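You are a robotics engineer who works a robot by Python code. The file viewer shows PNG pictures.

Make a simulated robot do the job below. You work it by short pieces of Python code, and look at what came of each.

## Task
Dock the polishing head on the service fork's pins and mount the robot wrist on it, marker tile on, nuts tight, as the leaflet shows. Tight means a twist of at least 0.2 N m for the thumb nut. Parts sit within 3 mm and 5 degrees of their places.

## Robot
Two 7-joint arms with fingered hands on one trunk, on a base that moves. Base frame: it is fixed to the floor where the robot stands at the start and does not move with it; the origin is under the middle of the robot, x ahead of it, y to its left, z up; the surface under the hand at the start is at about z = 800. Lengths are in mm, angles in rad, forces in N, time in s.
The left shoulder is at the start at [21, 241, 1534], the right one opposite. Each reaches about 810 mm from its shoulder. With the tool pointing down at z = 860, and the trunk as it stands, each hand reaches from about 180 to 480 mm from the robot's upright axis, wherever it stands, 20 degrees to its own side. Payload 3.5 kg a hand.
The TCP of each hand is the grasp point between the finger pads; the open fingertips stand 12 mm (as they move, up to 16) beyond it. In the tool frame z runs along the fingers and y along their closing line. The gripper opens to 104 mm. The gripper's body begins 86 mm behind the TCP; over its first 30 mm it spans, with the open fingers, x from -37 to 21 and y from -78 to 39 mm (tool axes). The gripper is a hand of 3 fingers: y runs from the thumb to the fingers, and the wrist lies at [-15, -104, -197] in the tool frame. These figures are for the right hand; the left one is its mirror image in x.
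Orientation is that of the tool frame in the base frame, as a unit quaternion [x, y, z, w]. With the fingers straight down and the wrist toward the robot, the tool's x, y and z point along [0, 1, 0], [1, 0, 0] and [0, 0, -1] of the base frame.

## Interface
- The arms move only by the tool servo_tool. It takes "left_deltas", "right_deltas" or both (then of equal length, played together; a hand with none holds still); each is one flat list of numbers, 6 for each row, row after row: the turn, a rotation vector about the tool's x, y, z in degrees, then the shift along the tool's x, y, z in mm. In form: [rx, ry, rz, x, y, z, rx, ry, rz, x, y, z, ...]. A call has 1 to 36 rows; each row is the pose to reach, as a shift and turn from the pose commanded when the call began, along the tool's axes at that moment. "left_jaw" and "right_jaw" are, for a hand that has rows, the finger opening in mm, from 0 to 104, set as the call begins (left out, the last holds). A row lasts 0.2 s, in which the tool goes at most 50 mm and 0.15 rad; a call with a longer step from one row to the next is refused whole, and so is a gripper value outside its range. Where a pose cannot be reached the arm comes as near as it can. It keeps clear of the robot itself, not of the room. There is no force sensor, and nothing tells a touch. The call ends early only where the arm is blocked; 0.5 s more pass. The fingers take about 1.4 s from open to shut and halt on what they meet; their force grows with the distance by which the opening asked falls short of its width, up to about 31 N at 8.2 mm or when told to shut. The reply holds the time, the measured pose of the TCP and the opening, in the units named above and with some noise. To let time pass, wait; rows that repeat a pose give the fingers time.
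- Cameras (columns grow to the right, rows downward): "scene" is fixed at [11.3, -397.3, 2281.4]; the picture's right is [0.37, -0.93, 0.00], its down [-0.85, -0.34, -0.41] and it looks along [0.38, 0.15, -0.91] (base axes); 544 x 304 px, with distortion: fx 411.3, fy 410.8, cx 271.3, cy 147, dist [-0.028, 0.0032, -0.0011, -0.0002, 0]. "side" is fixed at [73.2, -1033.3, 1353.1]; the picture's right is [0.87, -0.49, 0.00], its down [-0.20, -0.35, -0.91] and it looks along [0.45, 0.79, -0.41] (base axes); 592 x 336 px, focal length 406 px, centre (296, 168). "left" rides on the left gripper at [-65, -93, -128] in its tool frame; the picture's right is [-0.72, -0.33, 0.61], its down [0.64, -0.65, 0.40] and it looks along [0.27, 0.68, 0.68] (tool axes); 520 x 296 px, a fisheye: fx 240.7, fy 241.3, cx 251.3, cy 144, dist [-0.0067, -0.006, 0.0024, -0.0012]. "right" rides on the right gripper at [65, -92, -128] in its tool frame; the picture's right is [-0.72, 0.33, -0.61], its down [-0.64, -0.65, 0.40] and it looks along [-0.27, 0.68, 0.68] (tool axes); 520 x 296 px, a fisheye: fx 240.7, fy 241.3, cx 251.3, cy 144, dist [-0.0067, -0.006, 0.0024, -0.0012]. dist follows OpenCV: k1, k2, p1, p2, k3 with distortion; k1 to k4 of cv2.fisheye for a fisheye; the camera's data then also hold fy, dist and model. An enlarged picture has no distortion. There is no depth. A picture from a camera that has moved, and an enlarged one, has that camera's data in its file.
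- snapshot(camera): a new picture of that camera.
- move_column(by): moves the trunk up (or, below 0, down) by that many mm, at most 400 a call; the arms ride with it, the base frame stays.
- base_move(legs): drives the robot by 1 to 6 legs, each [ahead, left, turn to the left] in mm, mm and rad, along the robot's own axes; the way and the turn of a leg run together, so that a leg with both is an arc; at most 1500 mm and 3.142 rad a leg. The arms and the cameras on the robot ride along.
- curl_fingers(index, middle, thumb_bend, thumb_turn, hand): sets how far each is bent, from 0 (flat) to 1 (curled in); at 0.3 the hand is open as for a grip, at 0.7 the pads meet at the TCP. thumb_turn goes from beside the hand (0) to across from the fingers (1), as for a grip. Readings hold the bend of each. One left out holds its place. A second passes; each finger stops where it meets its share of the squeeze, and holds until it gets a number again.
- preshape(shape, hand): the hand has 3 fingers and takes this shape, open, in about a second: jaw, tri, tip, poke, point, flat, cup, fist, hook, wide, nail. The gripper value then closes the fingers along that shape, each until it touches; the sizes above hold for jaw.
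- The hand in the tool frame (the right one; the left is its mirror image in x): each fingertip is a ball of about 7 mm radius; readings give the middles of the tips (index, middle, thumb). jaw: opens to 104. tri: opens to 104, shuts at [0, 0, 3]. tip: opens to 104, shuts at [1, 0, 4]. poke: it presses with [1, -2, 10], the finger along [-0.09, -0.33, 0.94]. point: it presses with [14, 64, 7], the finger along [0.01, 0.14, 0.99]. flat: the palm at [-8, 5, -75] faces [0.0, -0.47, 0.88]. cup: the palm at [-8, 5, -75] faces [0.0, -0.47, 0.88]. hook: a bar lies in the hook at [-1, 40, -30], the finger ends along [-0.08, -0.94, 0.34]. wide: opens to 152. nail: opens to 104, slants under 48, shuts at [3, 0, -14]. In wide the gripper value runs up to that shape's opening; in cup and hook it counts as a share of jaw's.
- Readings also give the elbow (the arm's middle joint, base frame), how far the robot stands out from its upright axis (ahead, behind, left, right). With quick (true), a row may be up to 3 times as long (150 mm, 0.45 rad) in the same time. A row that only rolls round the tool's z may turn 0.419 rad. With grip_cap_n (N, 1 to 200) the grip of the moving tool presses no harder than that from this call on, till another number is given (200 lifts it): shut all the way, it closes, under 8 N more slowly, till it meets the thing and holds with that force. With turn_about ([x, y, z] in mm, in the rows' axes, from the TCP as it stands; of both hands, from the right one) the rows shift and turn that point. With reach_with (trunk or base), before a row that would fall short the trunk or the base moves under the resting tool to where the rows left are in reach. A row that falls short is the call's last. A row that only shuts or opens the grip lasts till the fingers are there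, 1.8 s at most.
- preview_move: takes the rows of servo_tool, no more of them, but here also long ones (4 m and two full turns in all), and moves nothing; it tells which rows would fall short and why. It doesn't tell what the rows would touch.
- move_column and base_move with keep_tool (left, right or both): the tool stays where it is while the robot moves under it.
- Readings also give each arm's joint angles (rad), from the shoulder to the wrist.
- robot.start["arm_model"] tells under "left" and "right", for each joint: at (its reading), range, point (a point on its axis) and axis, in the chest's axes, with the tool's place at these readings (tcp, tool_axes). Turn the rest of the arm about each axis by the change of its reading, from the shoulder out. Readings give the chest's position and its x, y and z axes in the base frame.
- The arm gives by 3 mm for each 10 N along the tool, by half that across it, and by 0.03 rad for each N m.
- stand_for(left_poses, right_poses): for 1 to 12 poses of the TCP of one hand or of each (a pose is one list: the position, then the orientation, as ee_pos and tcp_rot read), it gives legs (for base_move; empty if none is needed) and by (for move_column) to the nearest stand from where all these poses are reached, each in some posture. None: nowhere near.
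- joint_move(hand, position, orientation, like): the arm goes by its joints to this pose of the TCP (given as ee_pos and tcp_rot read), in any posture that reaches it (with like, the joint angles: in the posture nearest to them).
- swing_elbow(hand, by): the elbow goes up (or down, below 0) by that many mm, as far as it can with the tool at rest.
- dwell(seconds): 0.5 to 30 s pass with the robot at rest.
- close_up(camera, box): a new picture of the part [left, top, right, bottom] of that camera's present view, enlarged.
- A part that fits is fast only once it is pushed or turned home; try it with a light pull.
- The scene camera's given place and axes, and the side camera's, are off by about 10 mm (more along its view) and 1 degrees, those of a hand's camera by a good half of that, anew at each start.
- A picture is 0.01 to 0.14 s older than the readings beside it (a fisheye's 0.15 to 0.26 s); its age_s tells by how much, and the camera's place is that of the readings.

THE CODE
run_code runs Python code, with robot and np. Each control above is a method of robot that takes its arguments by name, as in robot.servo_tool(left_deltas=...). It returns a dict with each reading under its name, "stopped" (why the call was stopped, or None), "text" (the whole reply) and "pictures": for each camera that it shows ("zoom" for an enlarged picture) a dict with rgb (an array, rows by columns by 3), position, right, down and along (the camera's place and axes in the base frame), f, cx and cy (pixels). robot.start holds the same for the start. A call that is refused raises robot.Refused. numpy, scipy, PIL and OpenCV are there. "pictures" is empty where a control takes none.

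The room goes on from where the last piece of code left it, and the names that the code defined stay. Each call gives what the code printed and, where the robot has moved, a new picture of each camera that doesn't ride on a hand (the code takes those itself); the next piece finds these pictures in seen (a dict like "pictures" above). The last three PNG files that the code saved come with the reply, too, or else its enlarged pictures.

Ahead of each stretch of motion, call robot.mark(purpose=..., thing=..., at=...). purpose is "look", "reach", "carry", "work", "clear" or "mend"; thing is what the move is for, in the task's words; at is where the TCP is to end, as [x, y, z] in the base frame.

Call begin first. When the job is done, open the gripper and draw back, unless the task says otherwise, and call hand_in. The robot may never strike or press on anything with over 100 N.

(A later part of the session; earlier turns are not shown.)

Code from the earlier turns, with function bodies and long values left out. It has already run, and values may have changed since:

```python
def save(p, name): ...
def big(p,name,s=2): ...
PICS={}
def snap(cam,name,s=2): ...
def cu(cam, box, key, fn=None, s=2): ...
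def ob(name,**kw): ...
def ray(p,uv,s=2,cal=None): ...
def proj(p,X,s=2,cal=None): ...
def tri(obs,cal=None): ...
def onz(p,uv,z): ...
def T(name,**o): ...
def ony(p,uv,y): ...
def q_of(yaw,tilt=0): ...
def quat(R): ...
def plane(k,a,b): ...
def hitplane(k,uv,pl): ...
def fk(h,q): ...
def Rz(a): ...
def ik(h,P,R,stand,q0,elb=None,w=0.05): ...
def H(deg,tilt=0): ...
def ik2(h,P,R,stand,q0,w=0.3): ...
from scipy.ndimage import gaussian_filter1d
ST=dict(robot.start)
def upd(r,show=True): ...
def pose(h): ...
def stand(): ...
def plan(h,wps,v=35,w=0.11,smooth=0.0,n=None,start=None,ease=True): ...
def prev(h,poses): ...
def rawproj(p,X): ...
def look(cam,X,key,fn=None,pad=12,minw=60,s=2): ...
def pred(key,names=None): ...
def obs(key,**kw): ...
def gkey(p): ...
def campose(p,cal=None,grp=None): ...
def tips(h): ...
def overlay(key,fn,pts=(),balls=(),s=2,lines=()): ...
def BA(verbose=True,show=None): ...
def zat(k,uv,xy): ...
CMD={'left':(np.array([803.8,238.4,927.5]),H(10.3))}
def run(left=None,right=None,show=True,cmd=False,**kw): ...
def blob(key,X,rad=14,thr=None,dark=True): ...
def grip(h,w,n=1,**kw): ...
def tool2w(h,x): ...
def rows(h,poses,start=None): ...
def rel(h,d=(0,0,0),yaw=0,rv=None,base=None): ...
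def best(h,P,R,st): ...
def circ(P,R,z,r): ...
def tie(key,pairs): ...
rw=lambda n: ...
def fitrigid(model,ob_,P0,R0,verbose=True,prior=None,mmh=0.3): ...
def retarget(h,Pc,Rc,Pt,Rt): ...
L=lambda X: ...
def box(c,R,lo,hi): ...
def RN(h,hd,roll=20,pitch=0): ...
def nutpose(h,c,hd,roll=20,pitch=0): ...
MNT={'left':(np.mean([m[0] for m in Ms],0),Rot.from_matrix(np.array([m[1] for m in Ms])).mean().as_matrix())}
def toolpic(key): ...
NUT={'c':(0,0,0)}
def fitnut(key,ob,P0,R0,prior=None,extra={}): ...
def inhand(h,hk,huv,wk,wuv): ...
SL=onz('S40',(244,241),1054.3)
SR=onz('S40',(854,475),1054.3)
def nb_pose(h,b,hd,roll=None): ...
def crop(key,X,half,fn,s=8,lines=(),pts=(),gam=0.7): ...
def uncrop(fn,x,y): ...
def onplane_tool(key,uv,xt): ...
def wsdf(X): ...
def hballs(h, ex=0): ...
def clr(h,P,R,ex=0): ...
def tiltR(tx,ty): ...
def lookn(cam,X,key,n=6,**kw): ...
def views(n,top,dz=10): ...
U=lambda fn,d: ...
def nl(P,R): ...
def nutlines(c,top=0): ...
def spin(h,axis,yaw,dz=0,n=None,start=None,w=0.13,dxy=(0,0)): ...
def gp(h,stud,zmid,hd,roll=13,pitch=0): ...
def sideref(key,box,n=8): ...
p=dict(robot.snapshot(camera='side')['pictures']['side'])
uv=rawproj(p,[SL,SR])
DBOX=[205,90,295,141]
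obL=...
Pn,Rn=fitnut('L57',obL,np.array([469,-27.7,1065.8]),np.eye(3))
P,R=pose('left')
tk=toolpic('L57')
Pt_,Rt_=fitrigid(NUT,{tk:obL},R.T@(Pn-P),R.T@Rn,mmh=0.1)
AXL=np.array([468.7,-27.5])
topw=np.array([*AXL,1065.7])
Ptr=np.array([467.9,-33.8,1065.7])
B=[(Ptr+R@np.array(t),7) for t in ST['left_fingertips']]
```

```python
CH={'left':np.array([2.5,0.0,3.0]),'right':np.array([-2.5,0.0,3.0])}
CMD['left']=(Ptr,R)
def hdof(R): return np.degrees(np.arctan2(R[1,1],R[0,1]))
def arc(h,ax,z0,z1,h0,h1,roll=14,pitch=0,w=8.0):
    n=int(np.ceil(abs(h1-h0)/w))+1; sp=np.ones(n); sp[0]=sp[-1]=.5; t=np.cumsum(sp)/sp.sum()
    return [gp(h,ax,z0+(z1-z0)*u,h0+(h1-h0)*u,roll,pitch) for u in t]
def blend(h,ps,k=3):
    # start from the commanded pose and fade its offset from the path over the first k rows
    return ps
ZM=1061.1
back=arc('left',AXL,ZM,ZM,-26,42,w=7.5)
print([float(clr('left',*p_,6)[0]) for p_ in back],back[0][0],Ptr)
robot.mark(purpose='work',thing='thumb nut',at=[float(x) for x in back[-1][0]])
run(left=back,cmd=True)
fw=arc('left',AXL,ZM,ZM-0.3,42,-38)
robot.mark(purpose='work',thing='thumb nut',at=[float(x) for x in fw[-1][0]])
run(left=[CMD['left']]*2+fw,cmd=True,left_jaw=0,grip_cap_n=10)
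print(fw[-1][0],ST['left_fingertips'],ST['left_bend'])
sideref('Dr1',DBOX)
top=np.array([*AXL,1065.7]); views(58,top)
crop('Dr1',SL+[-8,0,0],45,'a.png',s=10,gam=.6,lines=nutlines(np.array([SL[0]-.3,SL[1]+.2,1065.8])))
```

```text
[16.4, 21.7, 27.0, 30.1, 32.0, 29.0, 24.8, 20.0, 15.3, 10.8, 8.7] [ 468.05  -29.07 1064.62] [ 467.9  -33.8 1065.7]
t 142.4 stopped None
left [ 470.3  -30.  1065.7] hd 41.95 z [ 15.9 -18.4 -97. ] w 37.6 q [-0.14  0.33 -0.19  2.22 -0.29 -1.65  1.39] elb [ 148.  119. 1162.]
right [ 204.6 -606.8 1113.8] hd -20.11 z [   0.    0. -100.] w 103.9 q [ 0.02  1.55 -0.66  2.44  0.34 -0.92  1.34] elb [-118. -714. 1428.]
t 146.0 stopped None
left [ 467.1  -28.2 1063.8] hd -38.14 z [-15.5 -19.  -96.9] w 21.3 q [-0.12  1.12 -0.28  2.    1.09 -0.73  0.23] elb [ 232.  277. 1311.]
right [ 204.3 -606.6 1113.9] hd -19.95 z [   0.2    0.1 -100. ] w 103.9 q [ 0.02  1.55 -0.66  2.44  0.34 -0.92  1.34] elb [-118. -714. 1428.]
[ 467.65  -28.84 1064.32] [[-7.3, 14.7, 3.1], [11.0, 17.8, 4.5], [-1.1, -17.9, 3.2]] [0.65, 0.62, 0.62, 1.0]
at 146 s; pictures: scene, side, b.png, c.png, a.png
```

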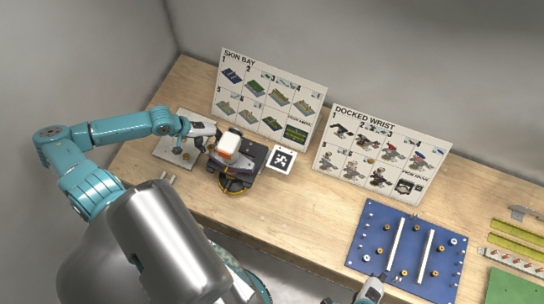

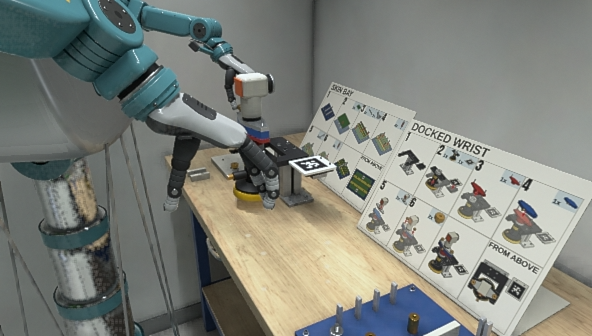

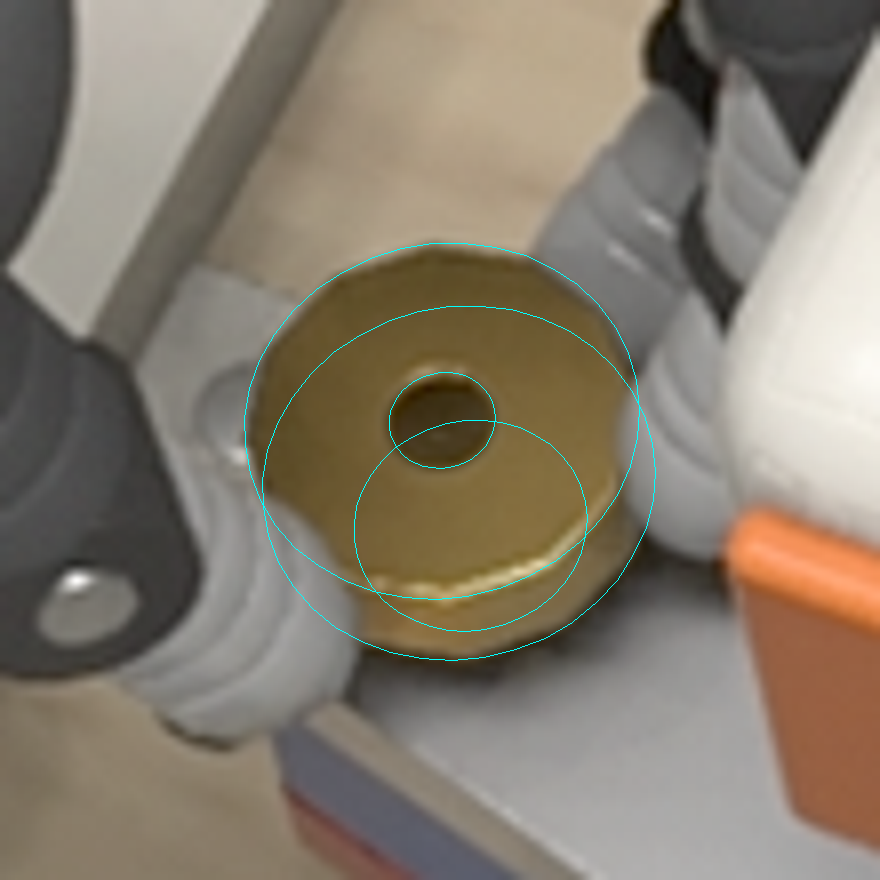

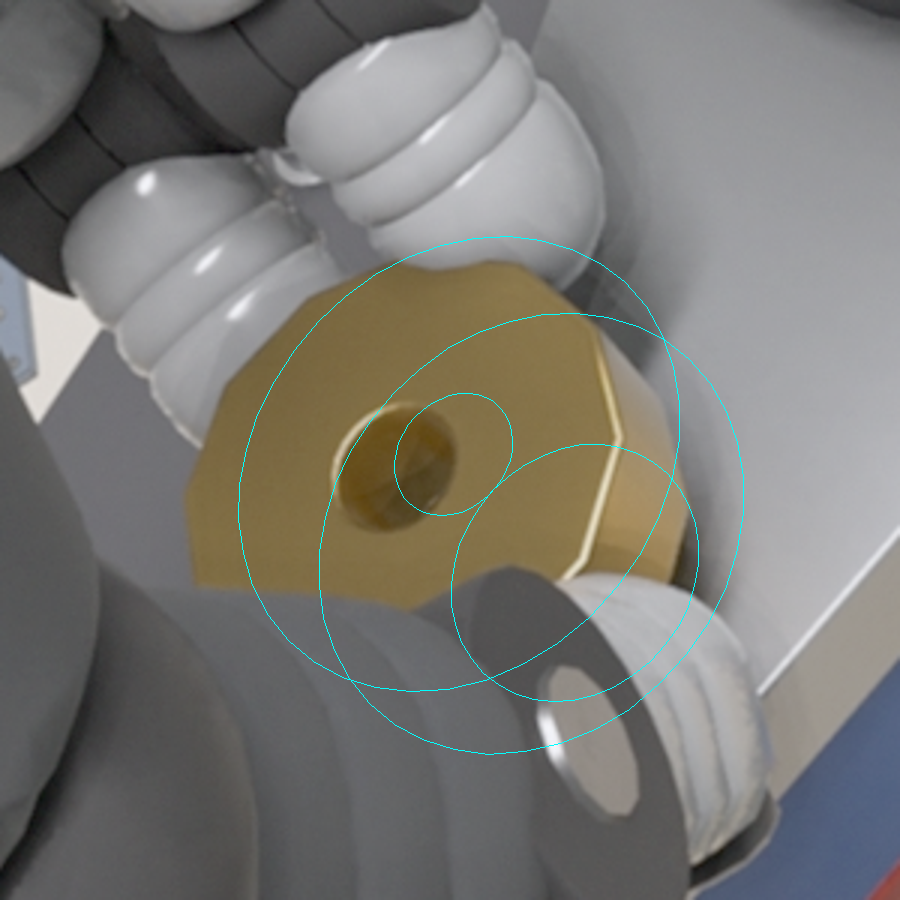

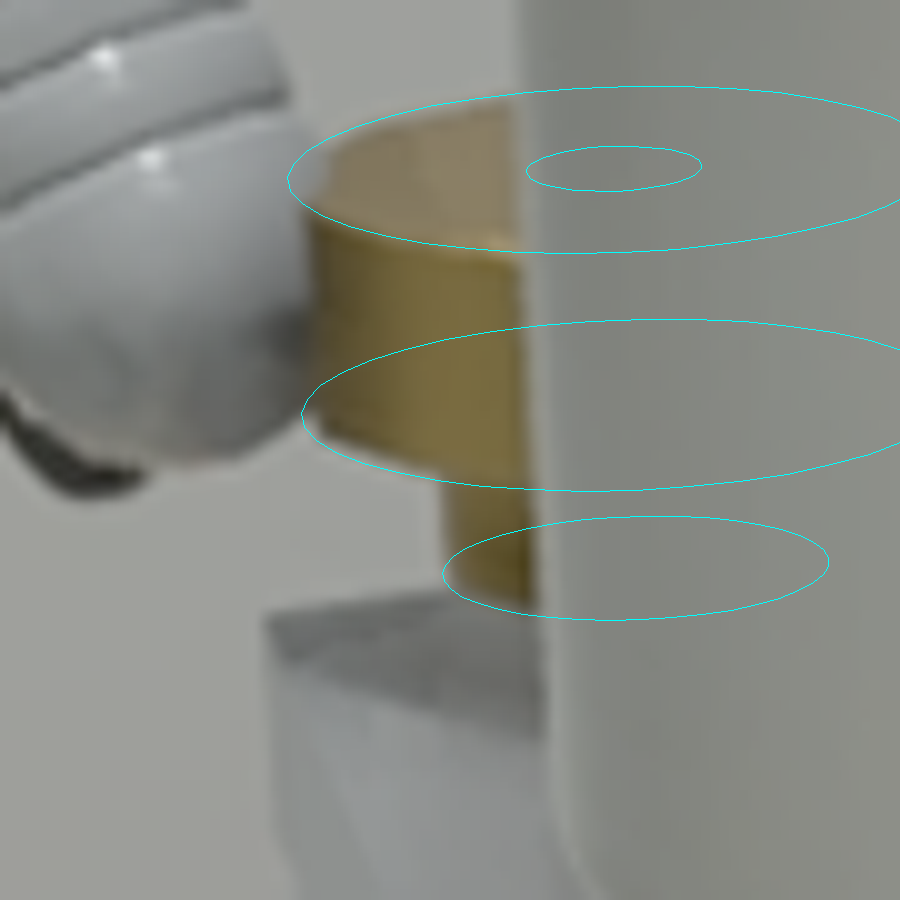

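```python
from scipy.ndimage import map_coordinates
def edgez(key,ax,ztop):
    # vertical shift of the nut from luminance/colour profiles along a vertical line on the collar and head
    p=PICS[key]; a=np.asarray(p['rgb'],float); o,_=campose(p)
    d=np.array([ax[0],ax[1],0])-o; d[2]=0; d/=np.linalg.norm(d); rt=np.array([d[1],-d[0],0])
    out=[]
    yel=a[...,0]-a[...,2]
    for lat,r,zr,sgn in ((-6.0,8.0,(-20,-13),-1),(-7.0,13.3,(-3,4),1)):
        zs=np.arange(zr[0],zr[1],0.05)+ztop; prof=0
        for dl in (-.6,-.3,0,.3,.6):
            l=lat+dl; dep=sgn*np.sqrt(r*r-l*l); X=np.array([ax[0],ax[1],0])+l*rt+dep*d+np.outer(zs,[0,0,1])
            uv=proj(key,X,1); prof=prof+map_coordinates(yel,[uv[:,1],uv[:,0]],order=1)/5
        g=np.gradient(gaussian_filter1d(prof,4))*(-sgn); i=g.argmax(); w=np.clip(g[max(i-12,0):i+13],0,None); out.append(round(float((zs[max(i-12,0):i+13]*w).sum()/w.sum()),2))
    return out
print(edgez('Dr0',AXL,1065.7),edgez('Dr1',AXL,1065.5))
def stroke(h,ax,zm,dz,h0,h1,cap=10,roll=14,pitch=0,zprev=None,op=36,hold=2,hprev=None):
    hp=hdof(CMD[h][1]) if hprev is None else hprev
    back=arc(h,ax,zm if zprev is None else zprev,zm,hp,h0,roll,pitch)
    robot.mark(purpose='work',thing='thumb nut',at=[float(x) for x in back[-1][0]])
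    r=run(**{h:[CMD[h]]*hold+back,h+'_jaw':op},cmd=True,show=False)
    if r['stopped']: print('STOP',r['stopped']); return False
    fw=arc(h,ax,zm,zm+dz,h0,h1,roll,pitch)
    robot.mark(purpose='work',thing='thumb nut',at=[float(x) for x in fw[-1][0]])
    r=run(**{h:[CMD[h]]*hold+fw,h+'_jaw':0},cmd=True,grip_cap_n=cap,show=False)
    print('t',r['time_s'],r['stopped'],'err',(pose(h)[0]-fw[-1][0]).round(1),'hd %.1f'%hdof(pose(h)[1]),ST[h+'_fingertips'])
    return not r['stopped']
stroke('left',AXL,1060.9,-1.6,42,-38)
sideref('Dr2',DBOX); print(edgez('Dr2',AXL,1065.0))
crop('Dr2',SL+[-8,0,0],45,'a.png',s=10,gam=.6,lines=nutlines(np.array([SL[0]-.3,SL[1]+.2,1065.8])))
```

```text
[1049.35, 1065.84] [1049.16, 1065.54]
t 153.8 None err [1.3 0.6 0.8] hd -38.3 [[-6.2, 14.9, 4.0], [10.7, 16.1, 3.4], [-1.2, -17.5, 3.2]]
[1048.9, 1065.35]
at 154 s; pictures: scene, side, a.png
```

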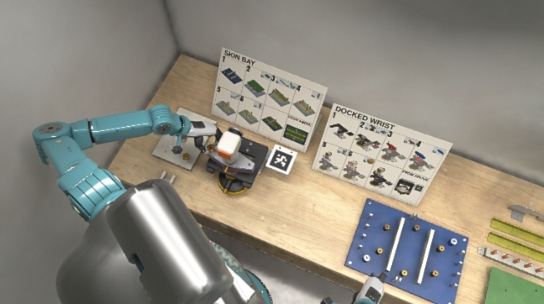

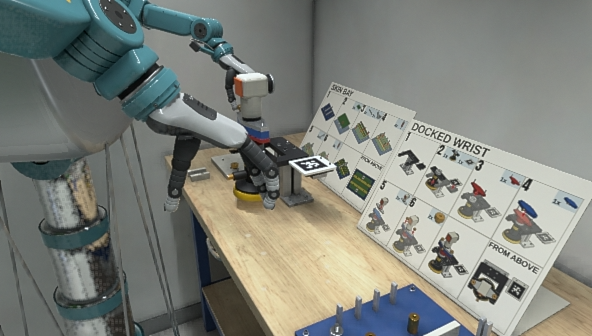

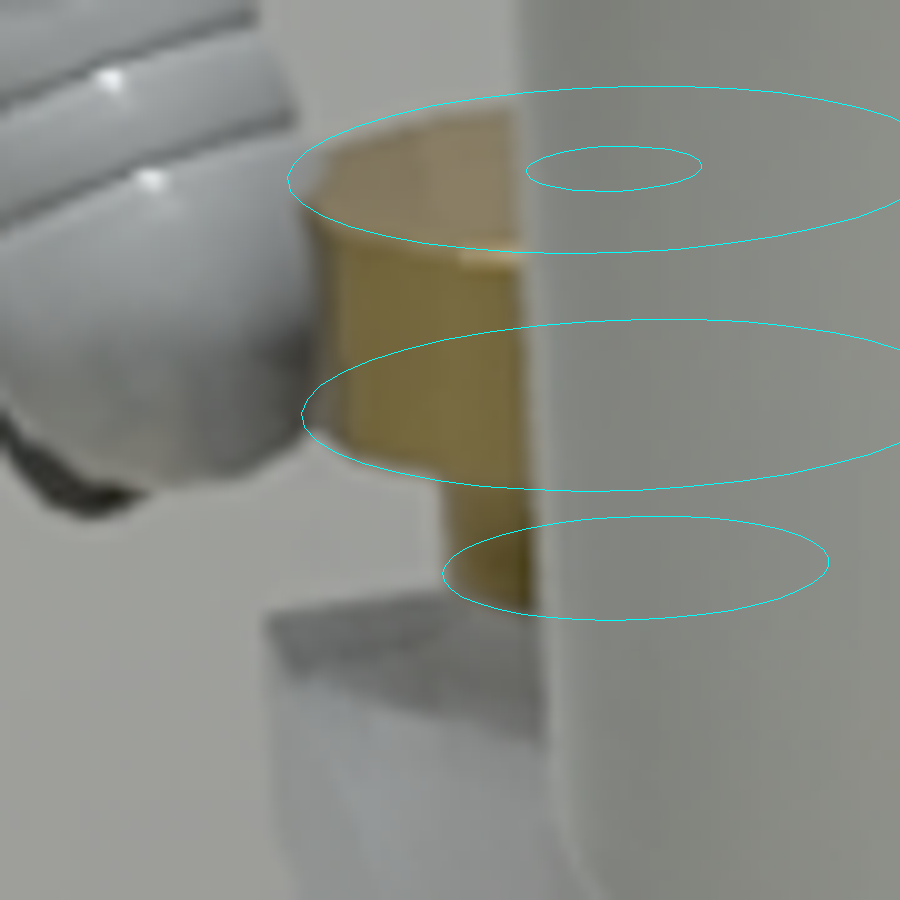

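```python
tp=tips('right')
look('side',[tp[2]+[0,0,50],tp[2]-[0,0,10]],'Dt',pad=10,minw=100)
overlay('Dt','a.png',balls=[(tp[2],7)])
look('side',[tp[0]+[0,0,50],tp[0]-[0,0,10],tp[1]],'Di',pad=10,minw=100)
overlay('Di','b.png',balls=[(tp[0],7),(tp[1],7)])
cu('side',[450,195,560,300],'Dl','c.png')
```

```text
at 154 s; pictures: a.png, b.png, c.png
```

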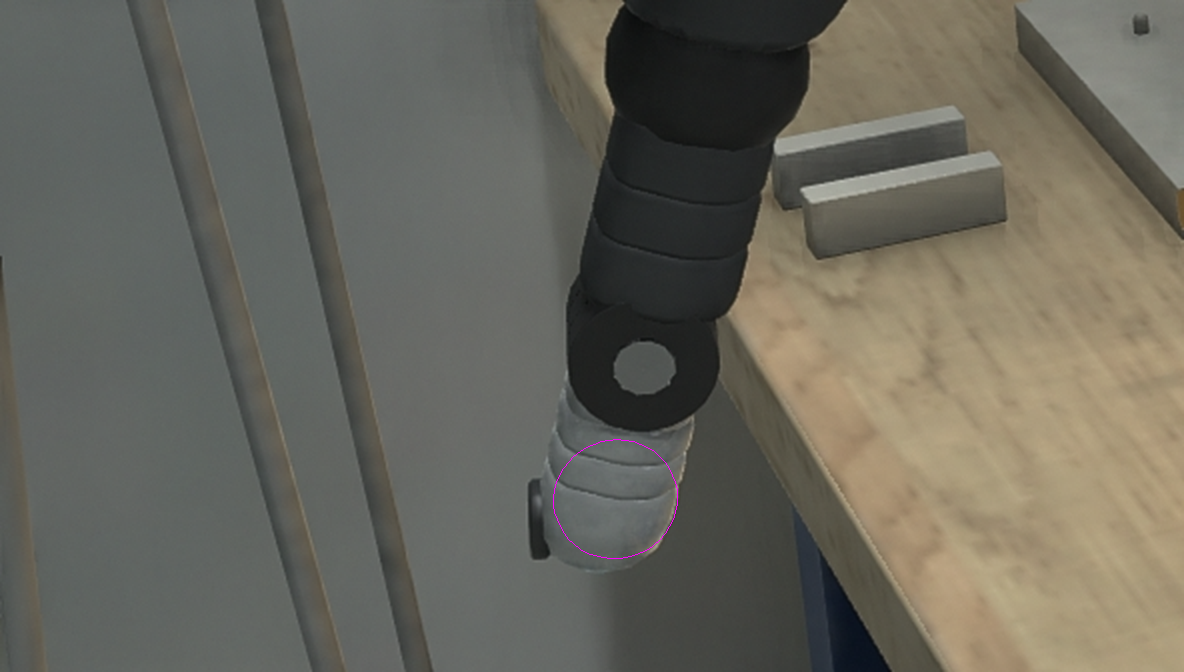

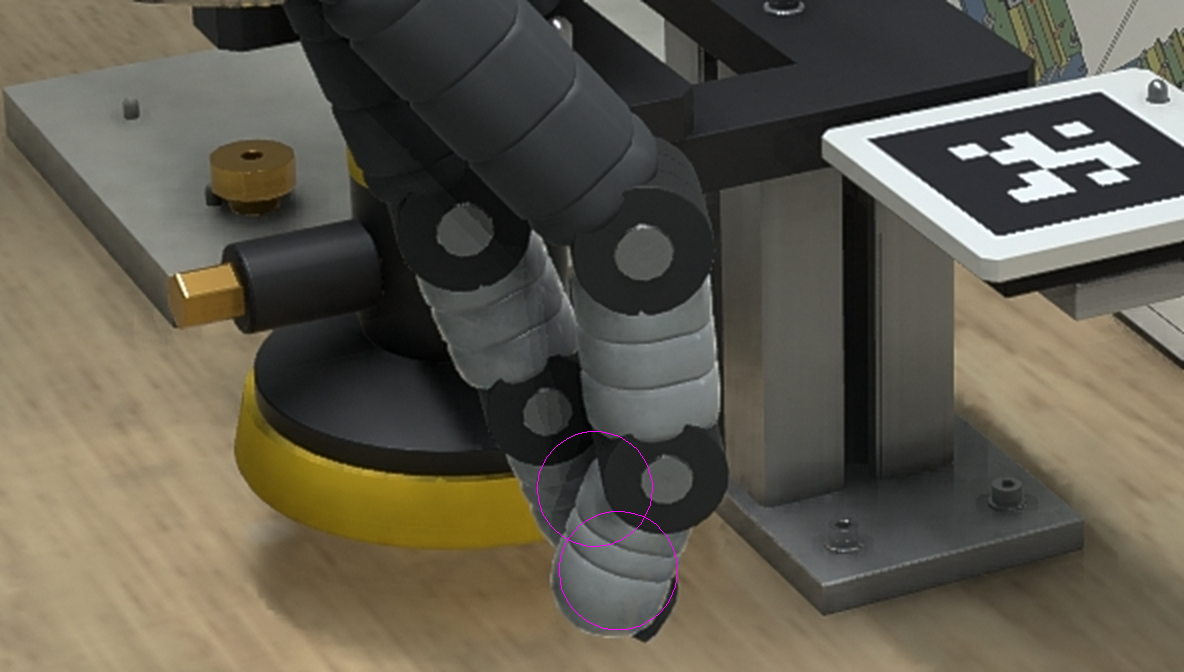

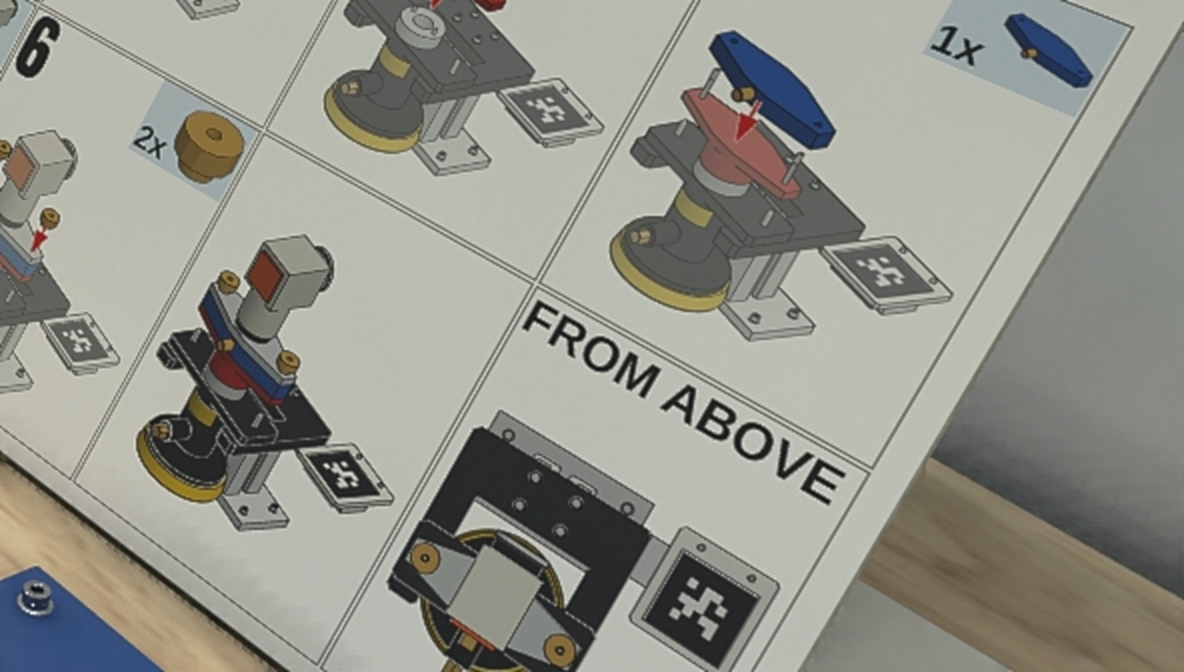

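```python
TH=np.array([0.0,-49.5,2.8])   # thumb ball in the tool frame at jaw 84
def thumb_r(R,az,zb,ztop,pen=1.0,rb=7.0,nail=True,slant=0.0):
    # distance from the nut's axis at which the thumb sinks 'pen' into the rim
    up=-(R@np.array([0,np.sin(np.radians(slant)),np.cos(np.radians(slant))])); back=-R[:,1]; side=R[:,0]
    S=[(up*s,rb+0.06*s) for s in np.arange(0,12,.5)]
    if nail: S+=[(back*8.2+side*a-up*b,1.4) for a in(-3,-1.5,0,1.5,3) for b in(-2,0,2,4)]
    C=np.array([s[0] for s in S]); r=np.array([s[1] for s in S]); u=np.array([np.cos(az),np.sin(az),0])
    for d in np.arange(26,14,-0.05):
        X=C+u*d+[0,0,zb]; a=np.stack([np.hypot(X[:,0],X[:,1])-13.3,np.abs(X[:,2]-(ztop-4.65))-4.65],1)
        g=np.linalg.norm(np.maximum(a,0),axis=1)+np.minimum(a.max(1),0)-r
        if g.min()<=-pen: return d
def orbit(h,ax,ztop0,ztop1,R,az0,az1,step=15,pen=1.0,dep=3.8,th=None):
    th=TH if th is None else th
    n=int(np.ceil(abs(az1-az0)/step)); out=[]
    for i in range(1,n+1):
        u=i/n; az=np.radians(az0+(az1-az0)*u); zt=ztop0+(ztop1-ztop0)*u
        d=thumb_r(R,az,zt-dep,zt,pen)
        out.append((np.array([ax[0]+d*np.cos(az),ax[1]+d*np.sin(az),zt-dep])-R@th,R))
    return out
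for hd,roll in ((0,14),(10,10),(10,8),(15,8),(15,5),(20,8)):
    R=RN('left',hd,roll); ps=orbit('left',AXL,1061,1061,R,180,-180,30)
    c_=[clr('left',*p_,31) for p_ in ps]; ms=[ik2('left',*p_,stand(),np.array([-0.1,0.5,-0.15,2.1,0.1,-1.4,1.0]))[3] for p_ in ps[::2]]
    print(hd,roll,min(c_),round(min(ms),2),[round(thumb_r(R,np.radians(a),1057.2,1061),1) for a in range(180,-180,-20)])
```

```text
0 14 (np.float64(11.4), np.int64(0)) 0.41 [np.float64(19.5), np.float64(19.3), np.float64(19.3), np.float64(19.3), np.float64(19.3), np.float64(19.3), np.float64(20.1), np.float64(22.2), np.float64(22.7), np.float64(21.9), np.float64(22.5), np.float64(21.9), np.float64(20.5), np.float64(20.7), np.float64(20.7), np.float64(20.5), np.float64(20.2), np.float64(19.8)]
10 10 (np.float64(11.5), np.int64(1)) 0.37 [np.float64(19.4), np.float64(19.3), np.float64(19.3), np.float64(19.3), np.float64(19.3), np.float64(19.3), np.float64(21.1), np.float64(22.5), np.float64(22.2), np.float64(22.2), np.float64(22.3), np.float64(20.8), np.float64(20.3), np.float64(20.3), np.float64(20.3), np.float64(20.1), np.float64(19.9), np.float64(19.6)]
10 8 (np.float64(11.3), np.int64(1)) 0.38 [np.float64(19.4), np.float64(19.3), np.float64(19.3), np.float64(19.3), np.float64(19.3), np.float64(19.3), np.float64(21.0), np.float64(22.5), np.float64(22.2), np.float64(22.2), np.float64(22.3), np.float64(20.8), np.float64(20.1), np.float64(20.1), np.float64(20.1), np.float64(20.0), np.float64(19.8), np.float64(19.6)]
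15 8 (np.float64(10.6), np.int64(1)) 0.37 [np.float64(19.3), np.float64(19.3), np.float64(19.3), np.float64(19.3), np.float64(19.3), np.float64(19.3), np.float64(21.5), np.float64(22.6), np.float64(21.9), np.float64(22.4), np.float64(22.1), np.float64(20.1), np.float64(20.1), np.float64(20.1), np.float64(20.1), np.float64(19.9), np.float64(19.7), np.float64(19.5)]
15 5 (np.float64(9.9), np.int64(2)) 0.37 [np.float64(19.4), np.float64(19.3), np.float64(19.3), np.float64(19.3), np.float64(19.3), np.float64(19.3), np.float64(21.4), np.float64(22.5), np.float64(21.9), np.float64(22.4), np.float64(22.0), np.float64(20.0), np.float64(19.9), np.float64(19.9), np.float64(19.8), np.float64(19.8), np.float64(19.6), np.float64(19.5)]
20 8 (np.float64(9.6), np.int64(2)) 0.36 [np.float64(19.3), np.float64(19.3), np.float64(19.3), np.float64(19.3), np.float64(19.3), np.float64(19.7), np.float64(22.0), np.float64(22.6), np.float64(21.9), np.float64(22.5), np.float64(21.7), np.float64(20.0), np.float64(20.1), np.float64(20.1), np.float64(20.0), np.float64(19.9), np.float64(19.7), np.float64(19.5)]
at 154 s; pictures: none, as the robot has not moved
```

```python
RO=RN('left',10,8); ZT=1065.2
back=[gp('left',AXL,1060.0+1.3*u,-38+48*u,14-6*u) for u in (0.08,0.24,0.4,0.56,0.72,0.88,1.0)]
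st=(np.array([AXL[0]-24.5*np.cos(np.radians(10)),AXL[1]-24.5*np.sin(np.radians(10)),ZT-3.8])-RO@TH,RO)
robot.mark(purpose='work',thing='thumb nut',at=[float(x) for x in st[0]])
run(left=[CMD['left']]*2+back,cmd=True,left_jaw=38,show=False)
P0_=CMD['left'][0]
run(left=[(P0_+(st[0]-P0_)*u,RO) for u in (0.08,0.3,0.56,0.82,1.0)],cmd=True,left_jaw=84)
print(st[0],ST['left_fingertips'],ST['left_bend'])
tb=st[0]+RO@TH; top=np.array([*AXL,ZT])
lookn('side',[tb,top],'D60',n=3,pad=10,minw=90); lookn('scene',[tb,top],'S60',n=3,pad=10,minw=90)
def ballc(key,X,r):
    o,_=campose(PICS[key]); n=(X-o)/np.linalg.norm(X-o); a=np.cross(n,[0.3,0.2,1]); a/=np.linalg.norm(a); b=np.cross(n,a)
    return [X+r*(np.cos(t)*a+np.sin(t)*b) for t in np.linspace(0,2*np.pi,40)]
crop('D60',(tb+top)/2,60,'a.png',s=8,lines=nutlines(top)+[ballc('D60',tb,7.8)],pts=[tb])
crop('S60',(tb+top)/2,60,'b.png',s=8,lines=nutlines(top)+[ballc('S60',tb,7.8)],pts=[tb])
look('left',[tb,top],'L60',pad=40,minw=150); k=toolpic('L60'); overlay(k,'c.png',balls=[(TH,7.8)],lines=[[RO.T@(x-st[0]) for x in L_] for L_ in nutlines(top)])
```

```text
t 158.3 stopped None
left [ 493.5  -21.9 1063.5] hd 9.57 z [  1.7 -13.7 -99. ] w 83.2 q [-0.1   0.7  -0.22  2.17  0.17 -1.36  1.1 ] elb [ 196.  208. 1216.]
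right [ 204.7 -606.8 1113.9] hd -19.95 z [   0.1   -0.2 -100. ] w 103.9 q [ 0.02  1.55 -0.66  2.44  0.34 -0.92  1.34] elb [-118. -714. 1428.]
[ 493.25  -22.78 1064.17] [[-5.8, 49.3, 3.8], [11.2, 49.0, 4.9], [-0.2, -50.5, 2.9]] [0.37, 0.38, 0.39, 0.99]
at 158 s; pictures: scene, side, a.png, b.png, c.png
```

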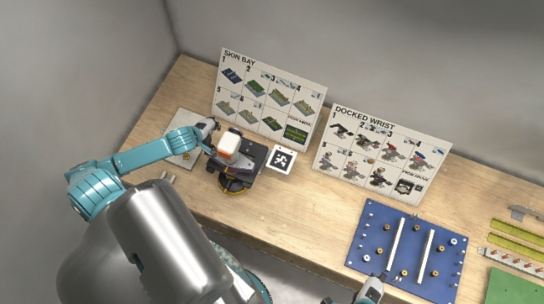

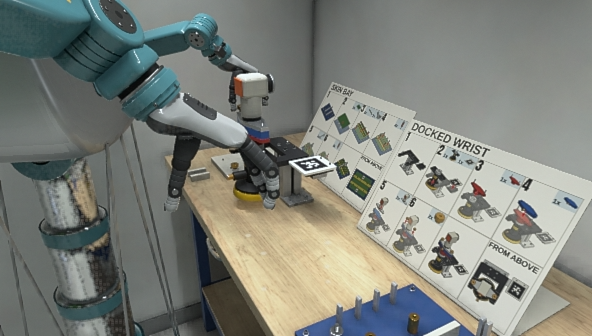

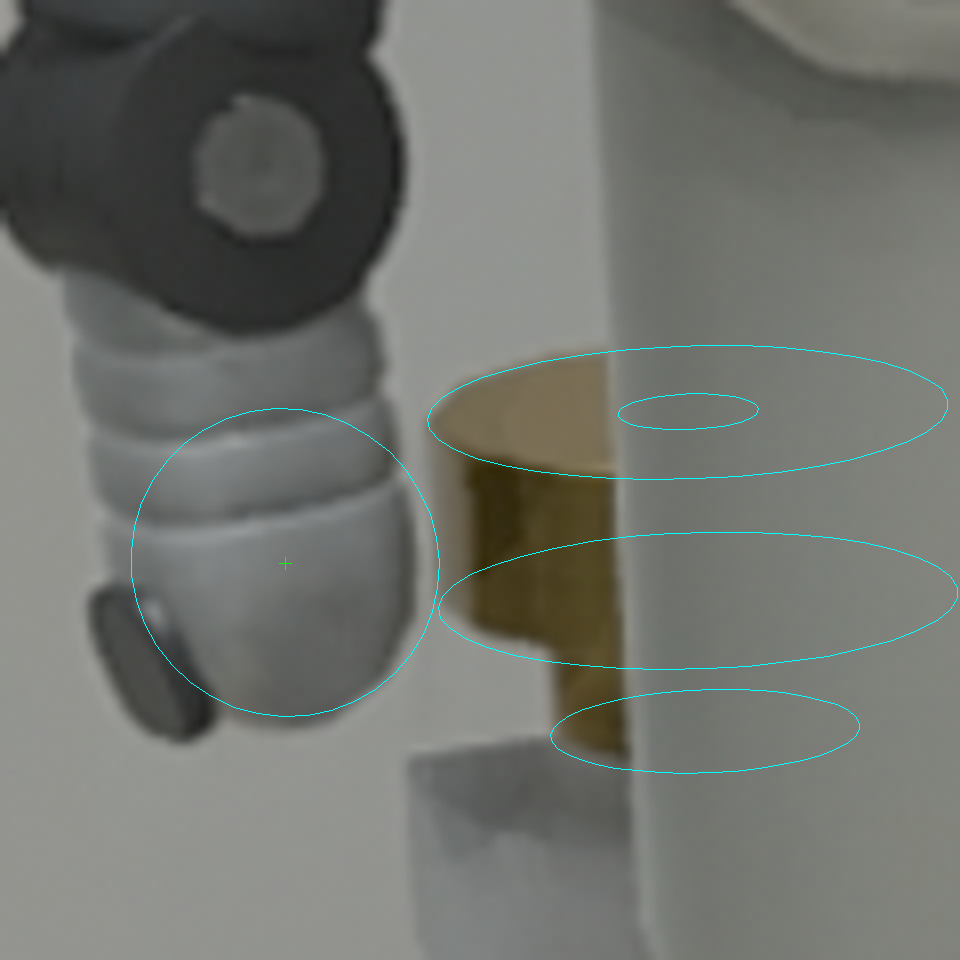

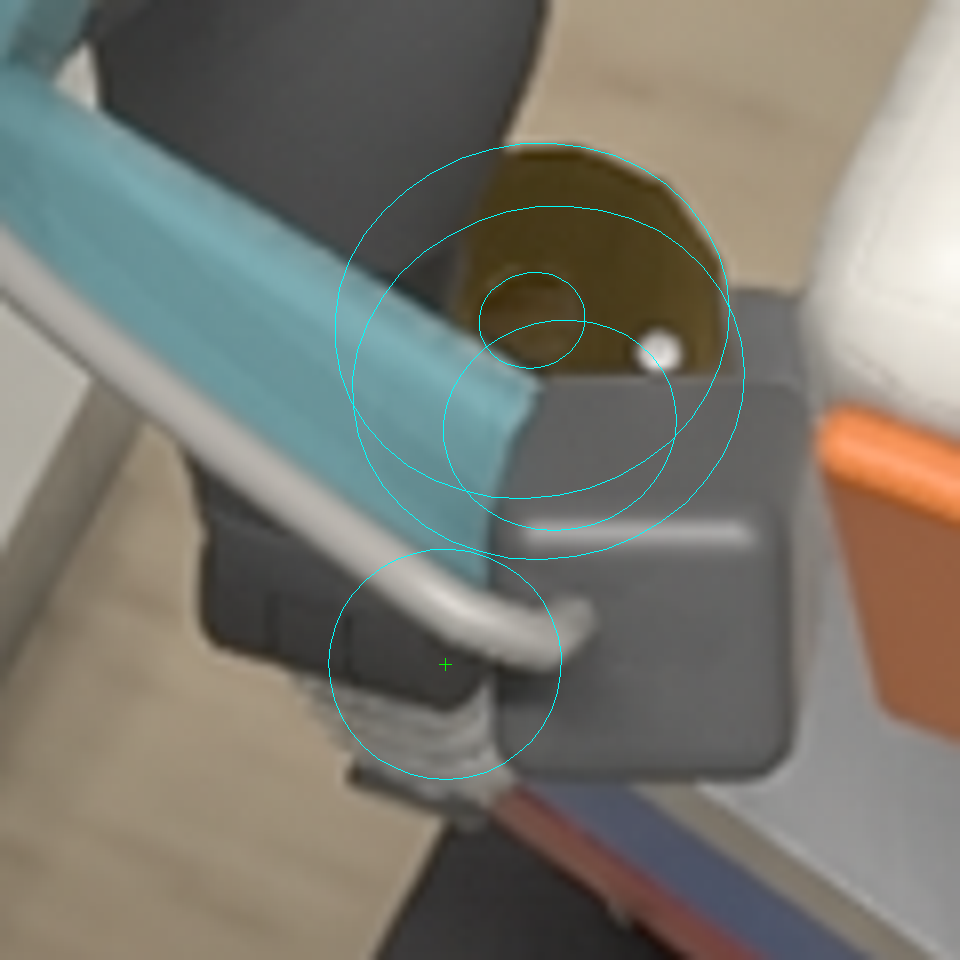

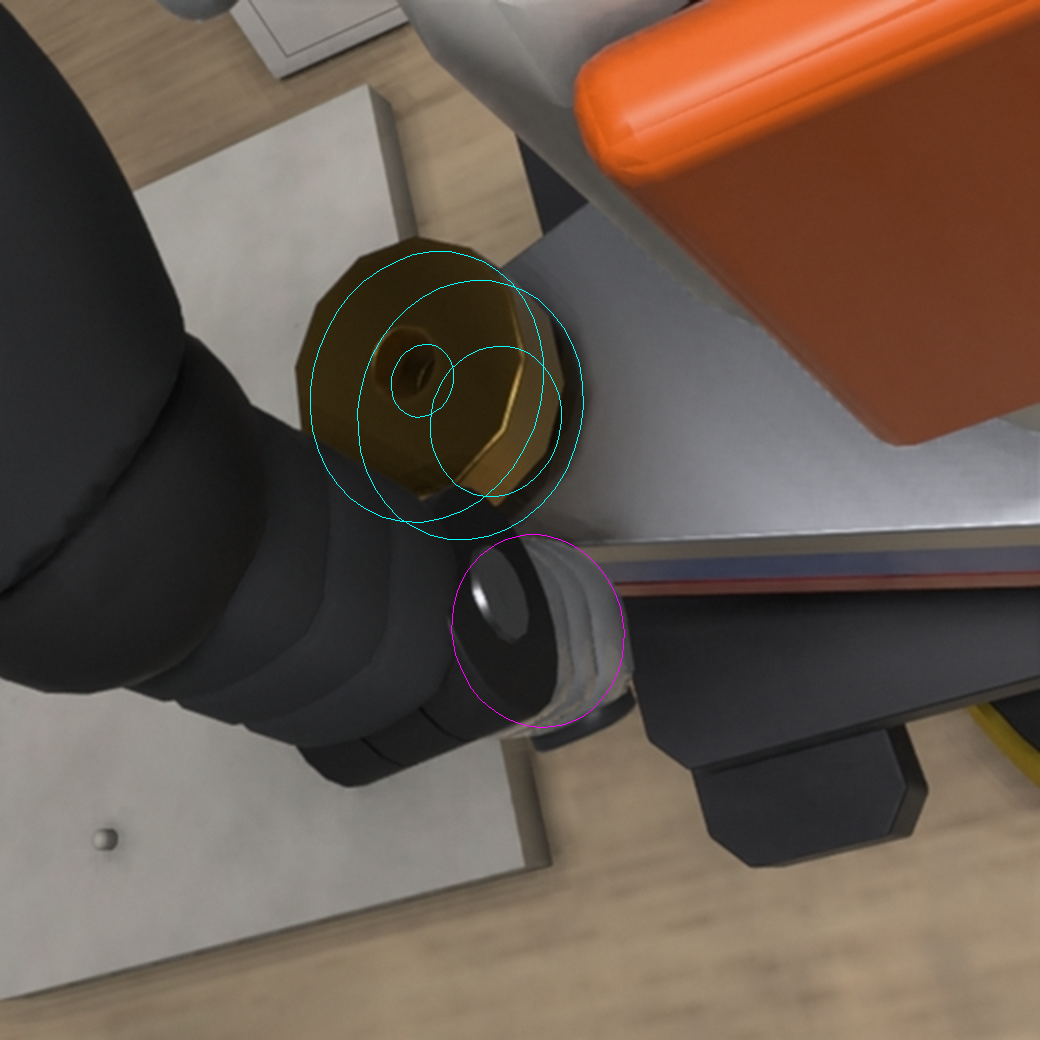

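```python
CMD['left']=(st[0]+[-1.5,-0.5,-0.6],RO)
ps=orbit('left',AXL,ZT,ZT-1.8,RO,190,-350,15,pen=1.1)
for i,e in enumerate((3.5,1.2)):
    az=np.radians(190-15*(i+1)); ps[i]=(ps[i][0]+e*np.array([np.cos(az),np.sin(az),0]),RO)
robot.mark(purpose='work',thing='thumb nut',at=[float(x) for x in ps[-1][0]])
run(left=ps,cmd=True)
print(ps[-1][0],ST['left_fingertips'])
sideref('Dr3',DBOX); print(edgez('Dr3',AXL,1064.0))
crop('Dr3',SL+[-8,0,0],45,'a.png',s=10,gam=.6,lines=nutlines(np.array([SL[0]-.3,SL[1]+.2,1065.8])))
big(PICS['Dr3'],'b.png',2); big(PICS['Dr0'],'c.png',2)
```

```text
t 166.0 stopped None
left [ 541.3  -15.  1061.6] hd 9.57 z [  1.7 -13.7 -99. ] w 85.5 q [ 0.03  0.7  -0.22  2.    0.24 -1.31  1.03] elb [ 225.  195. 1219.]
right [ 204.6 -606.9 1113.8] hd -20.11 z [   0.    0. -100.] w 103.9 q [ 0.02  1.55 -0.66  2.44  0.34 -0.92  1.34] elb [-118. -714. 1428.]
[ 538.85  -14.74 1062.37] [[-5.8, 49.3, 3.8], [11.2, 49.0, 4.9], [-0.2, -50.5, 2.9]]
[1048.95, 1065.4]
at 166 s; pictures: scene, side, a.png, b.png, c.png
```

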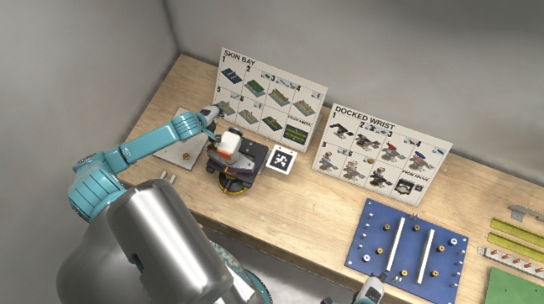

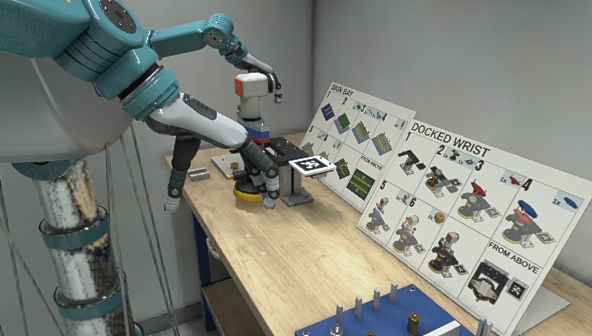

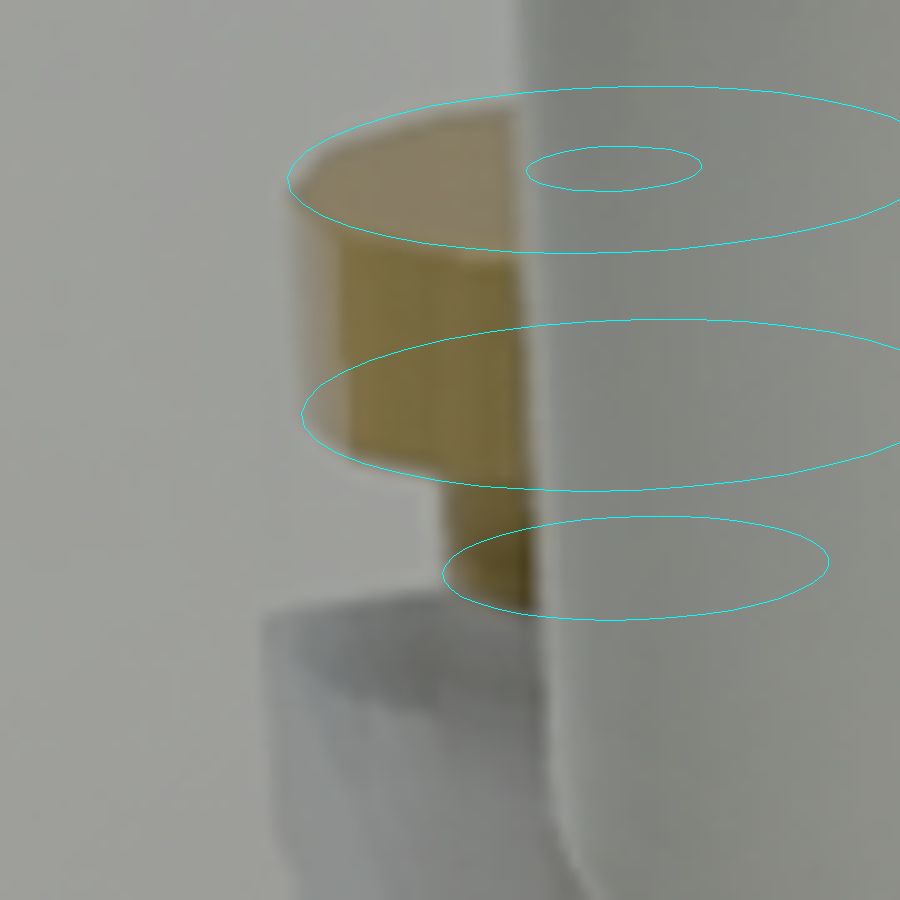

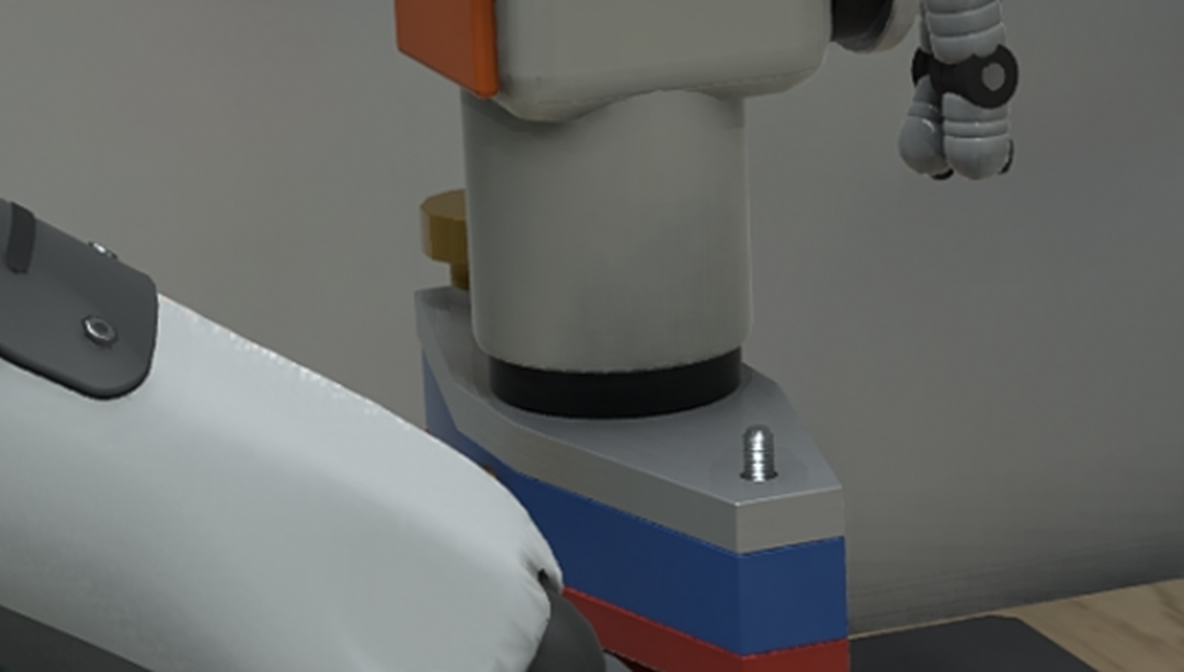

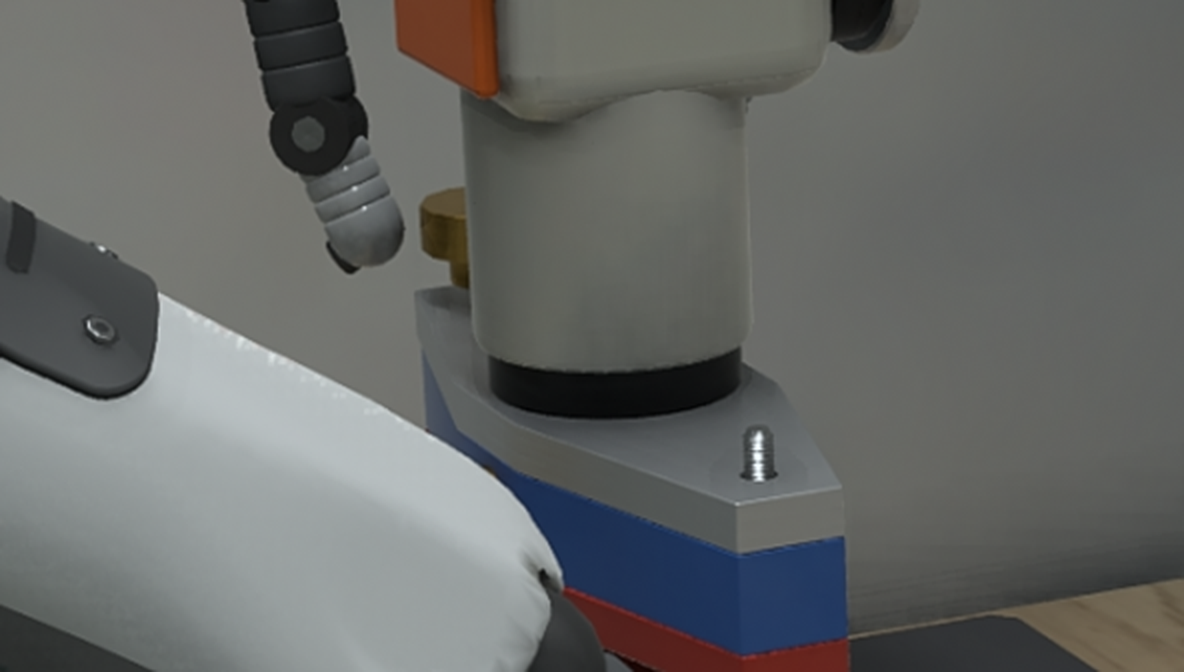

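```python
tb=CMD['left'][0]+RO@TH; top=np.array([*AXL,ZT])
lookn('scene',[tb,top],'S61',n=3,pad=10,minw=90)
crop('S61',(tb+top)/2,60,'b.png',s=8,lines=nutlines(top)+[ballc('S61',tb,7.8)],pts=[tb])
look('left',[tb,top],'L61',pad=40,minw=120); k=toolpic('L61'); overlay(k,'c.png',balls=[(TH,7.8)],lines=[[RO.T@(x-CMD['left'][0]) for x in L_] for L_ in nutlines(top)])
print(tb-top)
```

```text
[21.47  3.79 -5.6 ]
at 166 s; pictures: b.png, c.png
```

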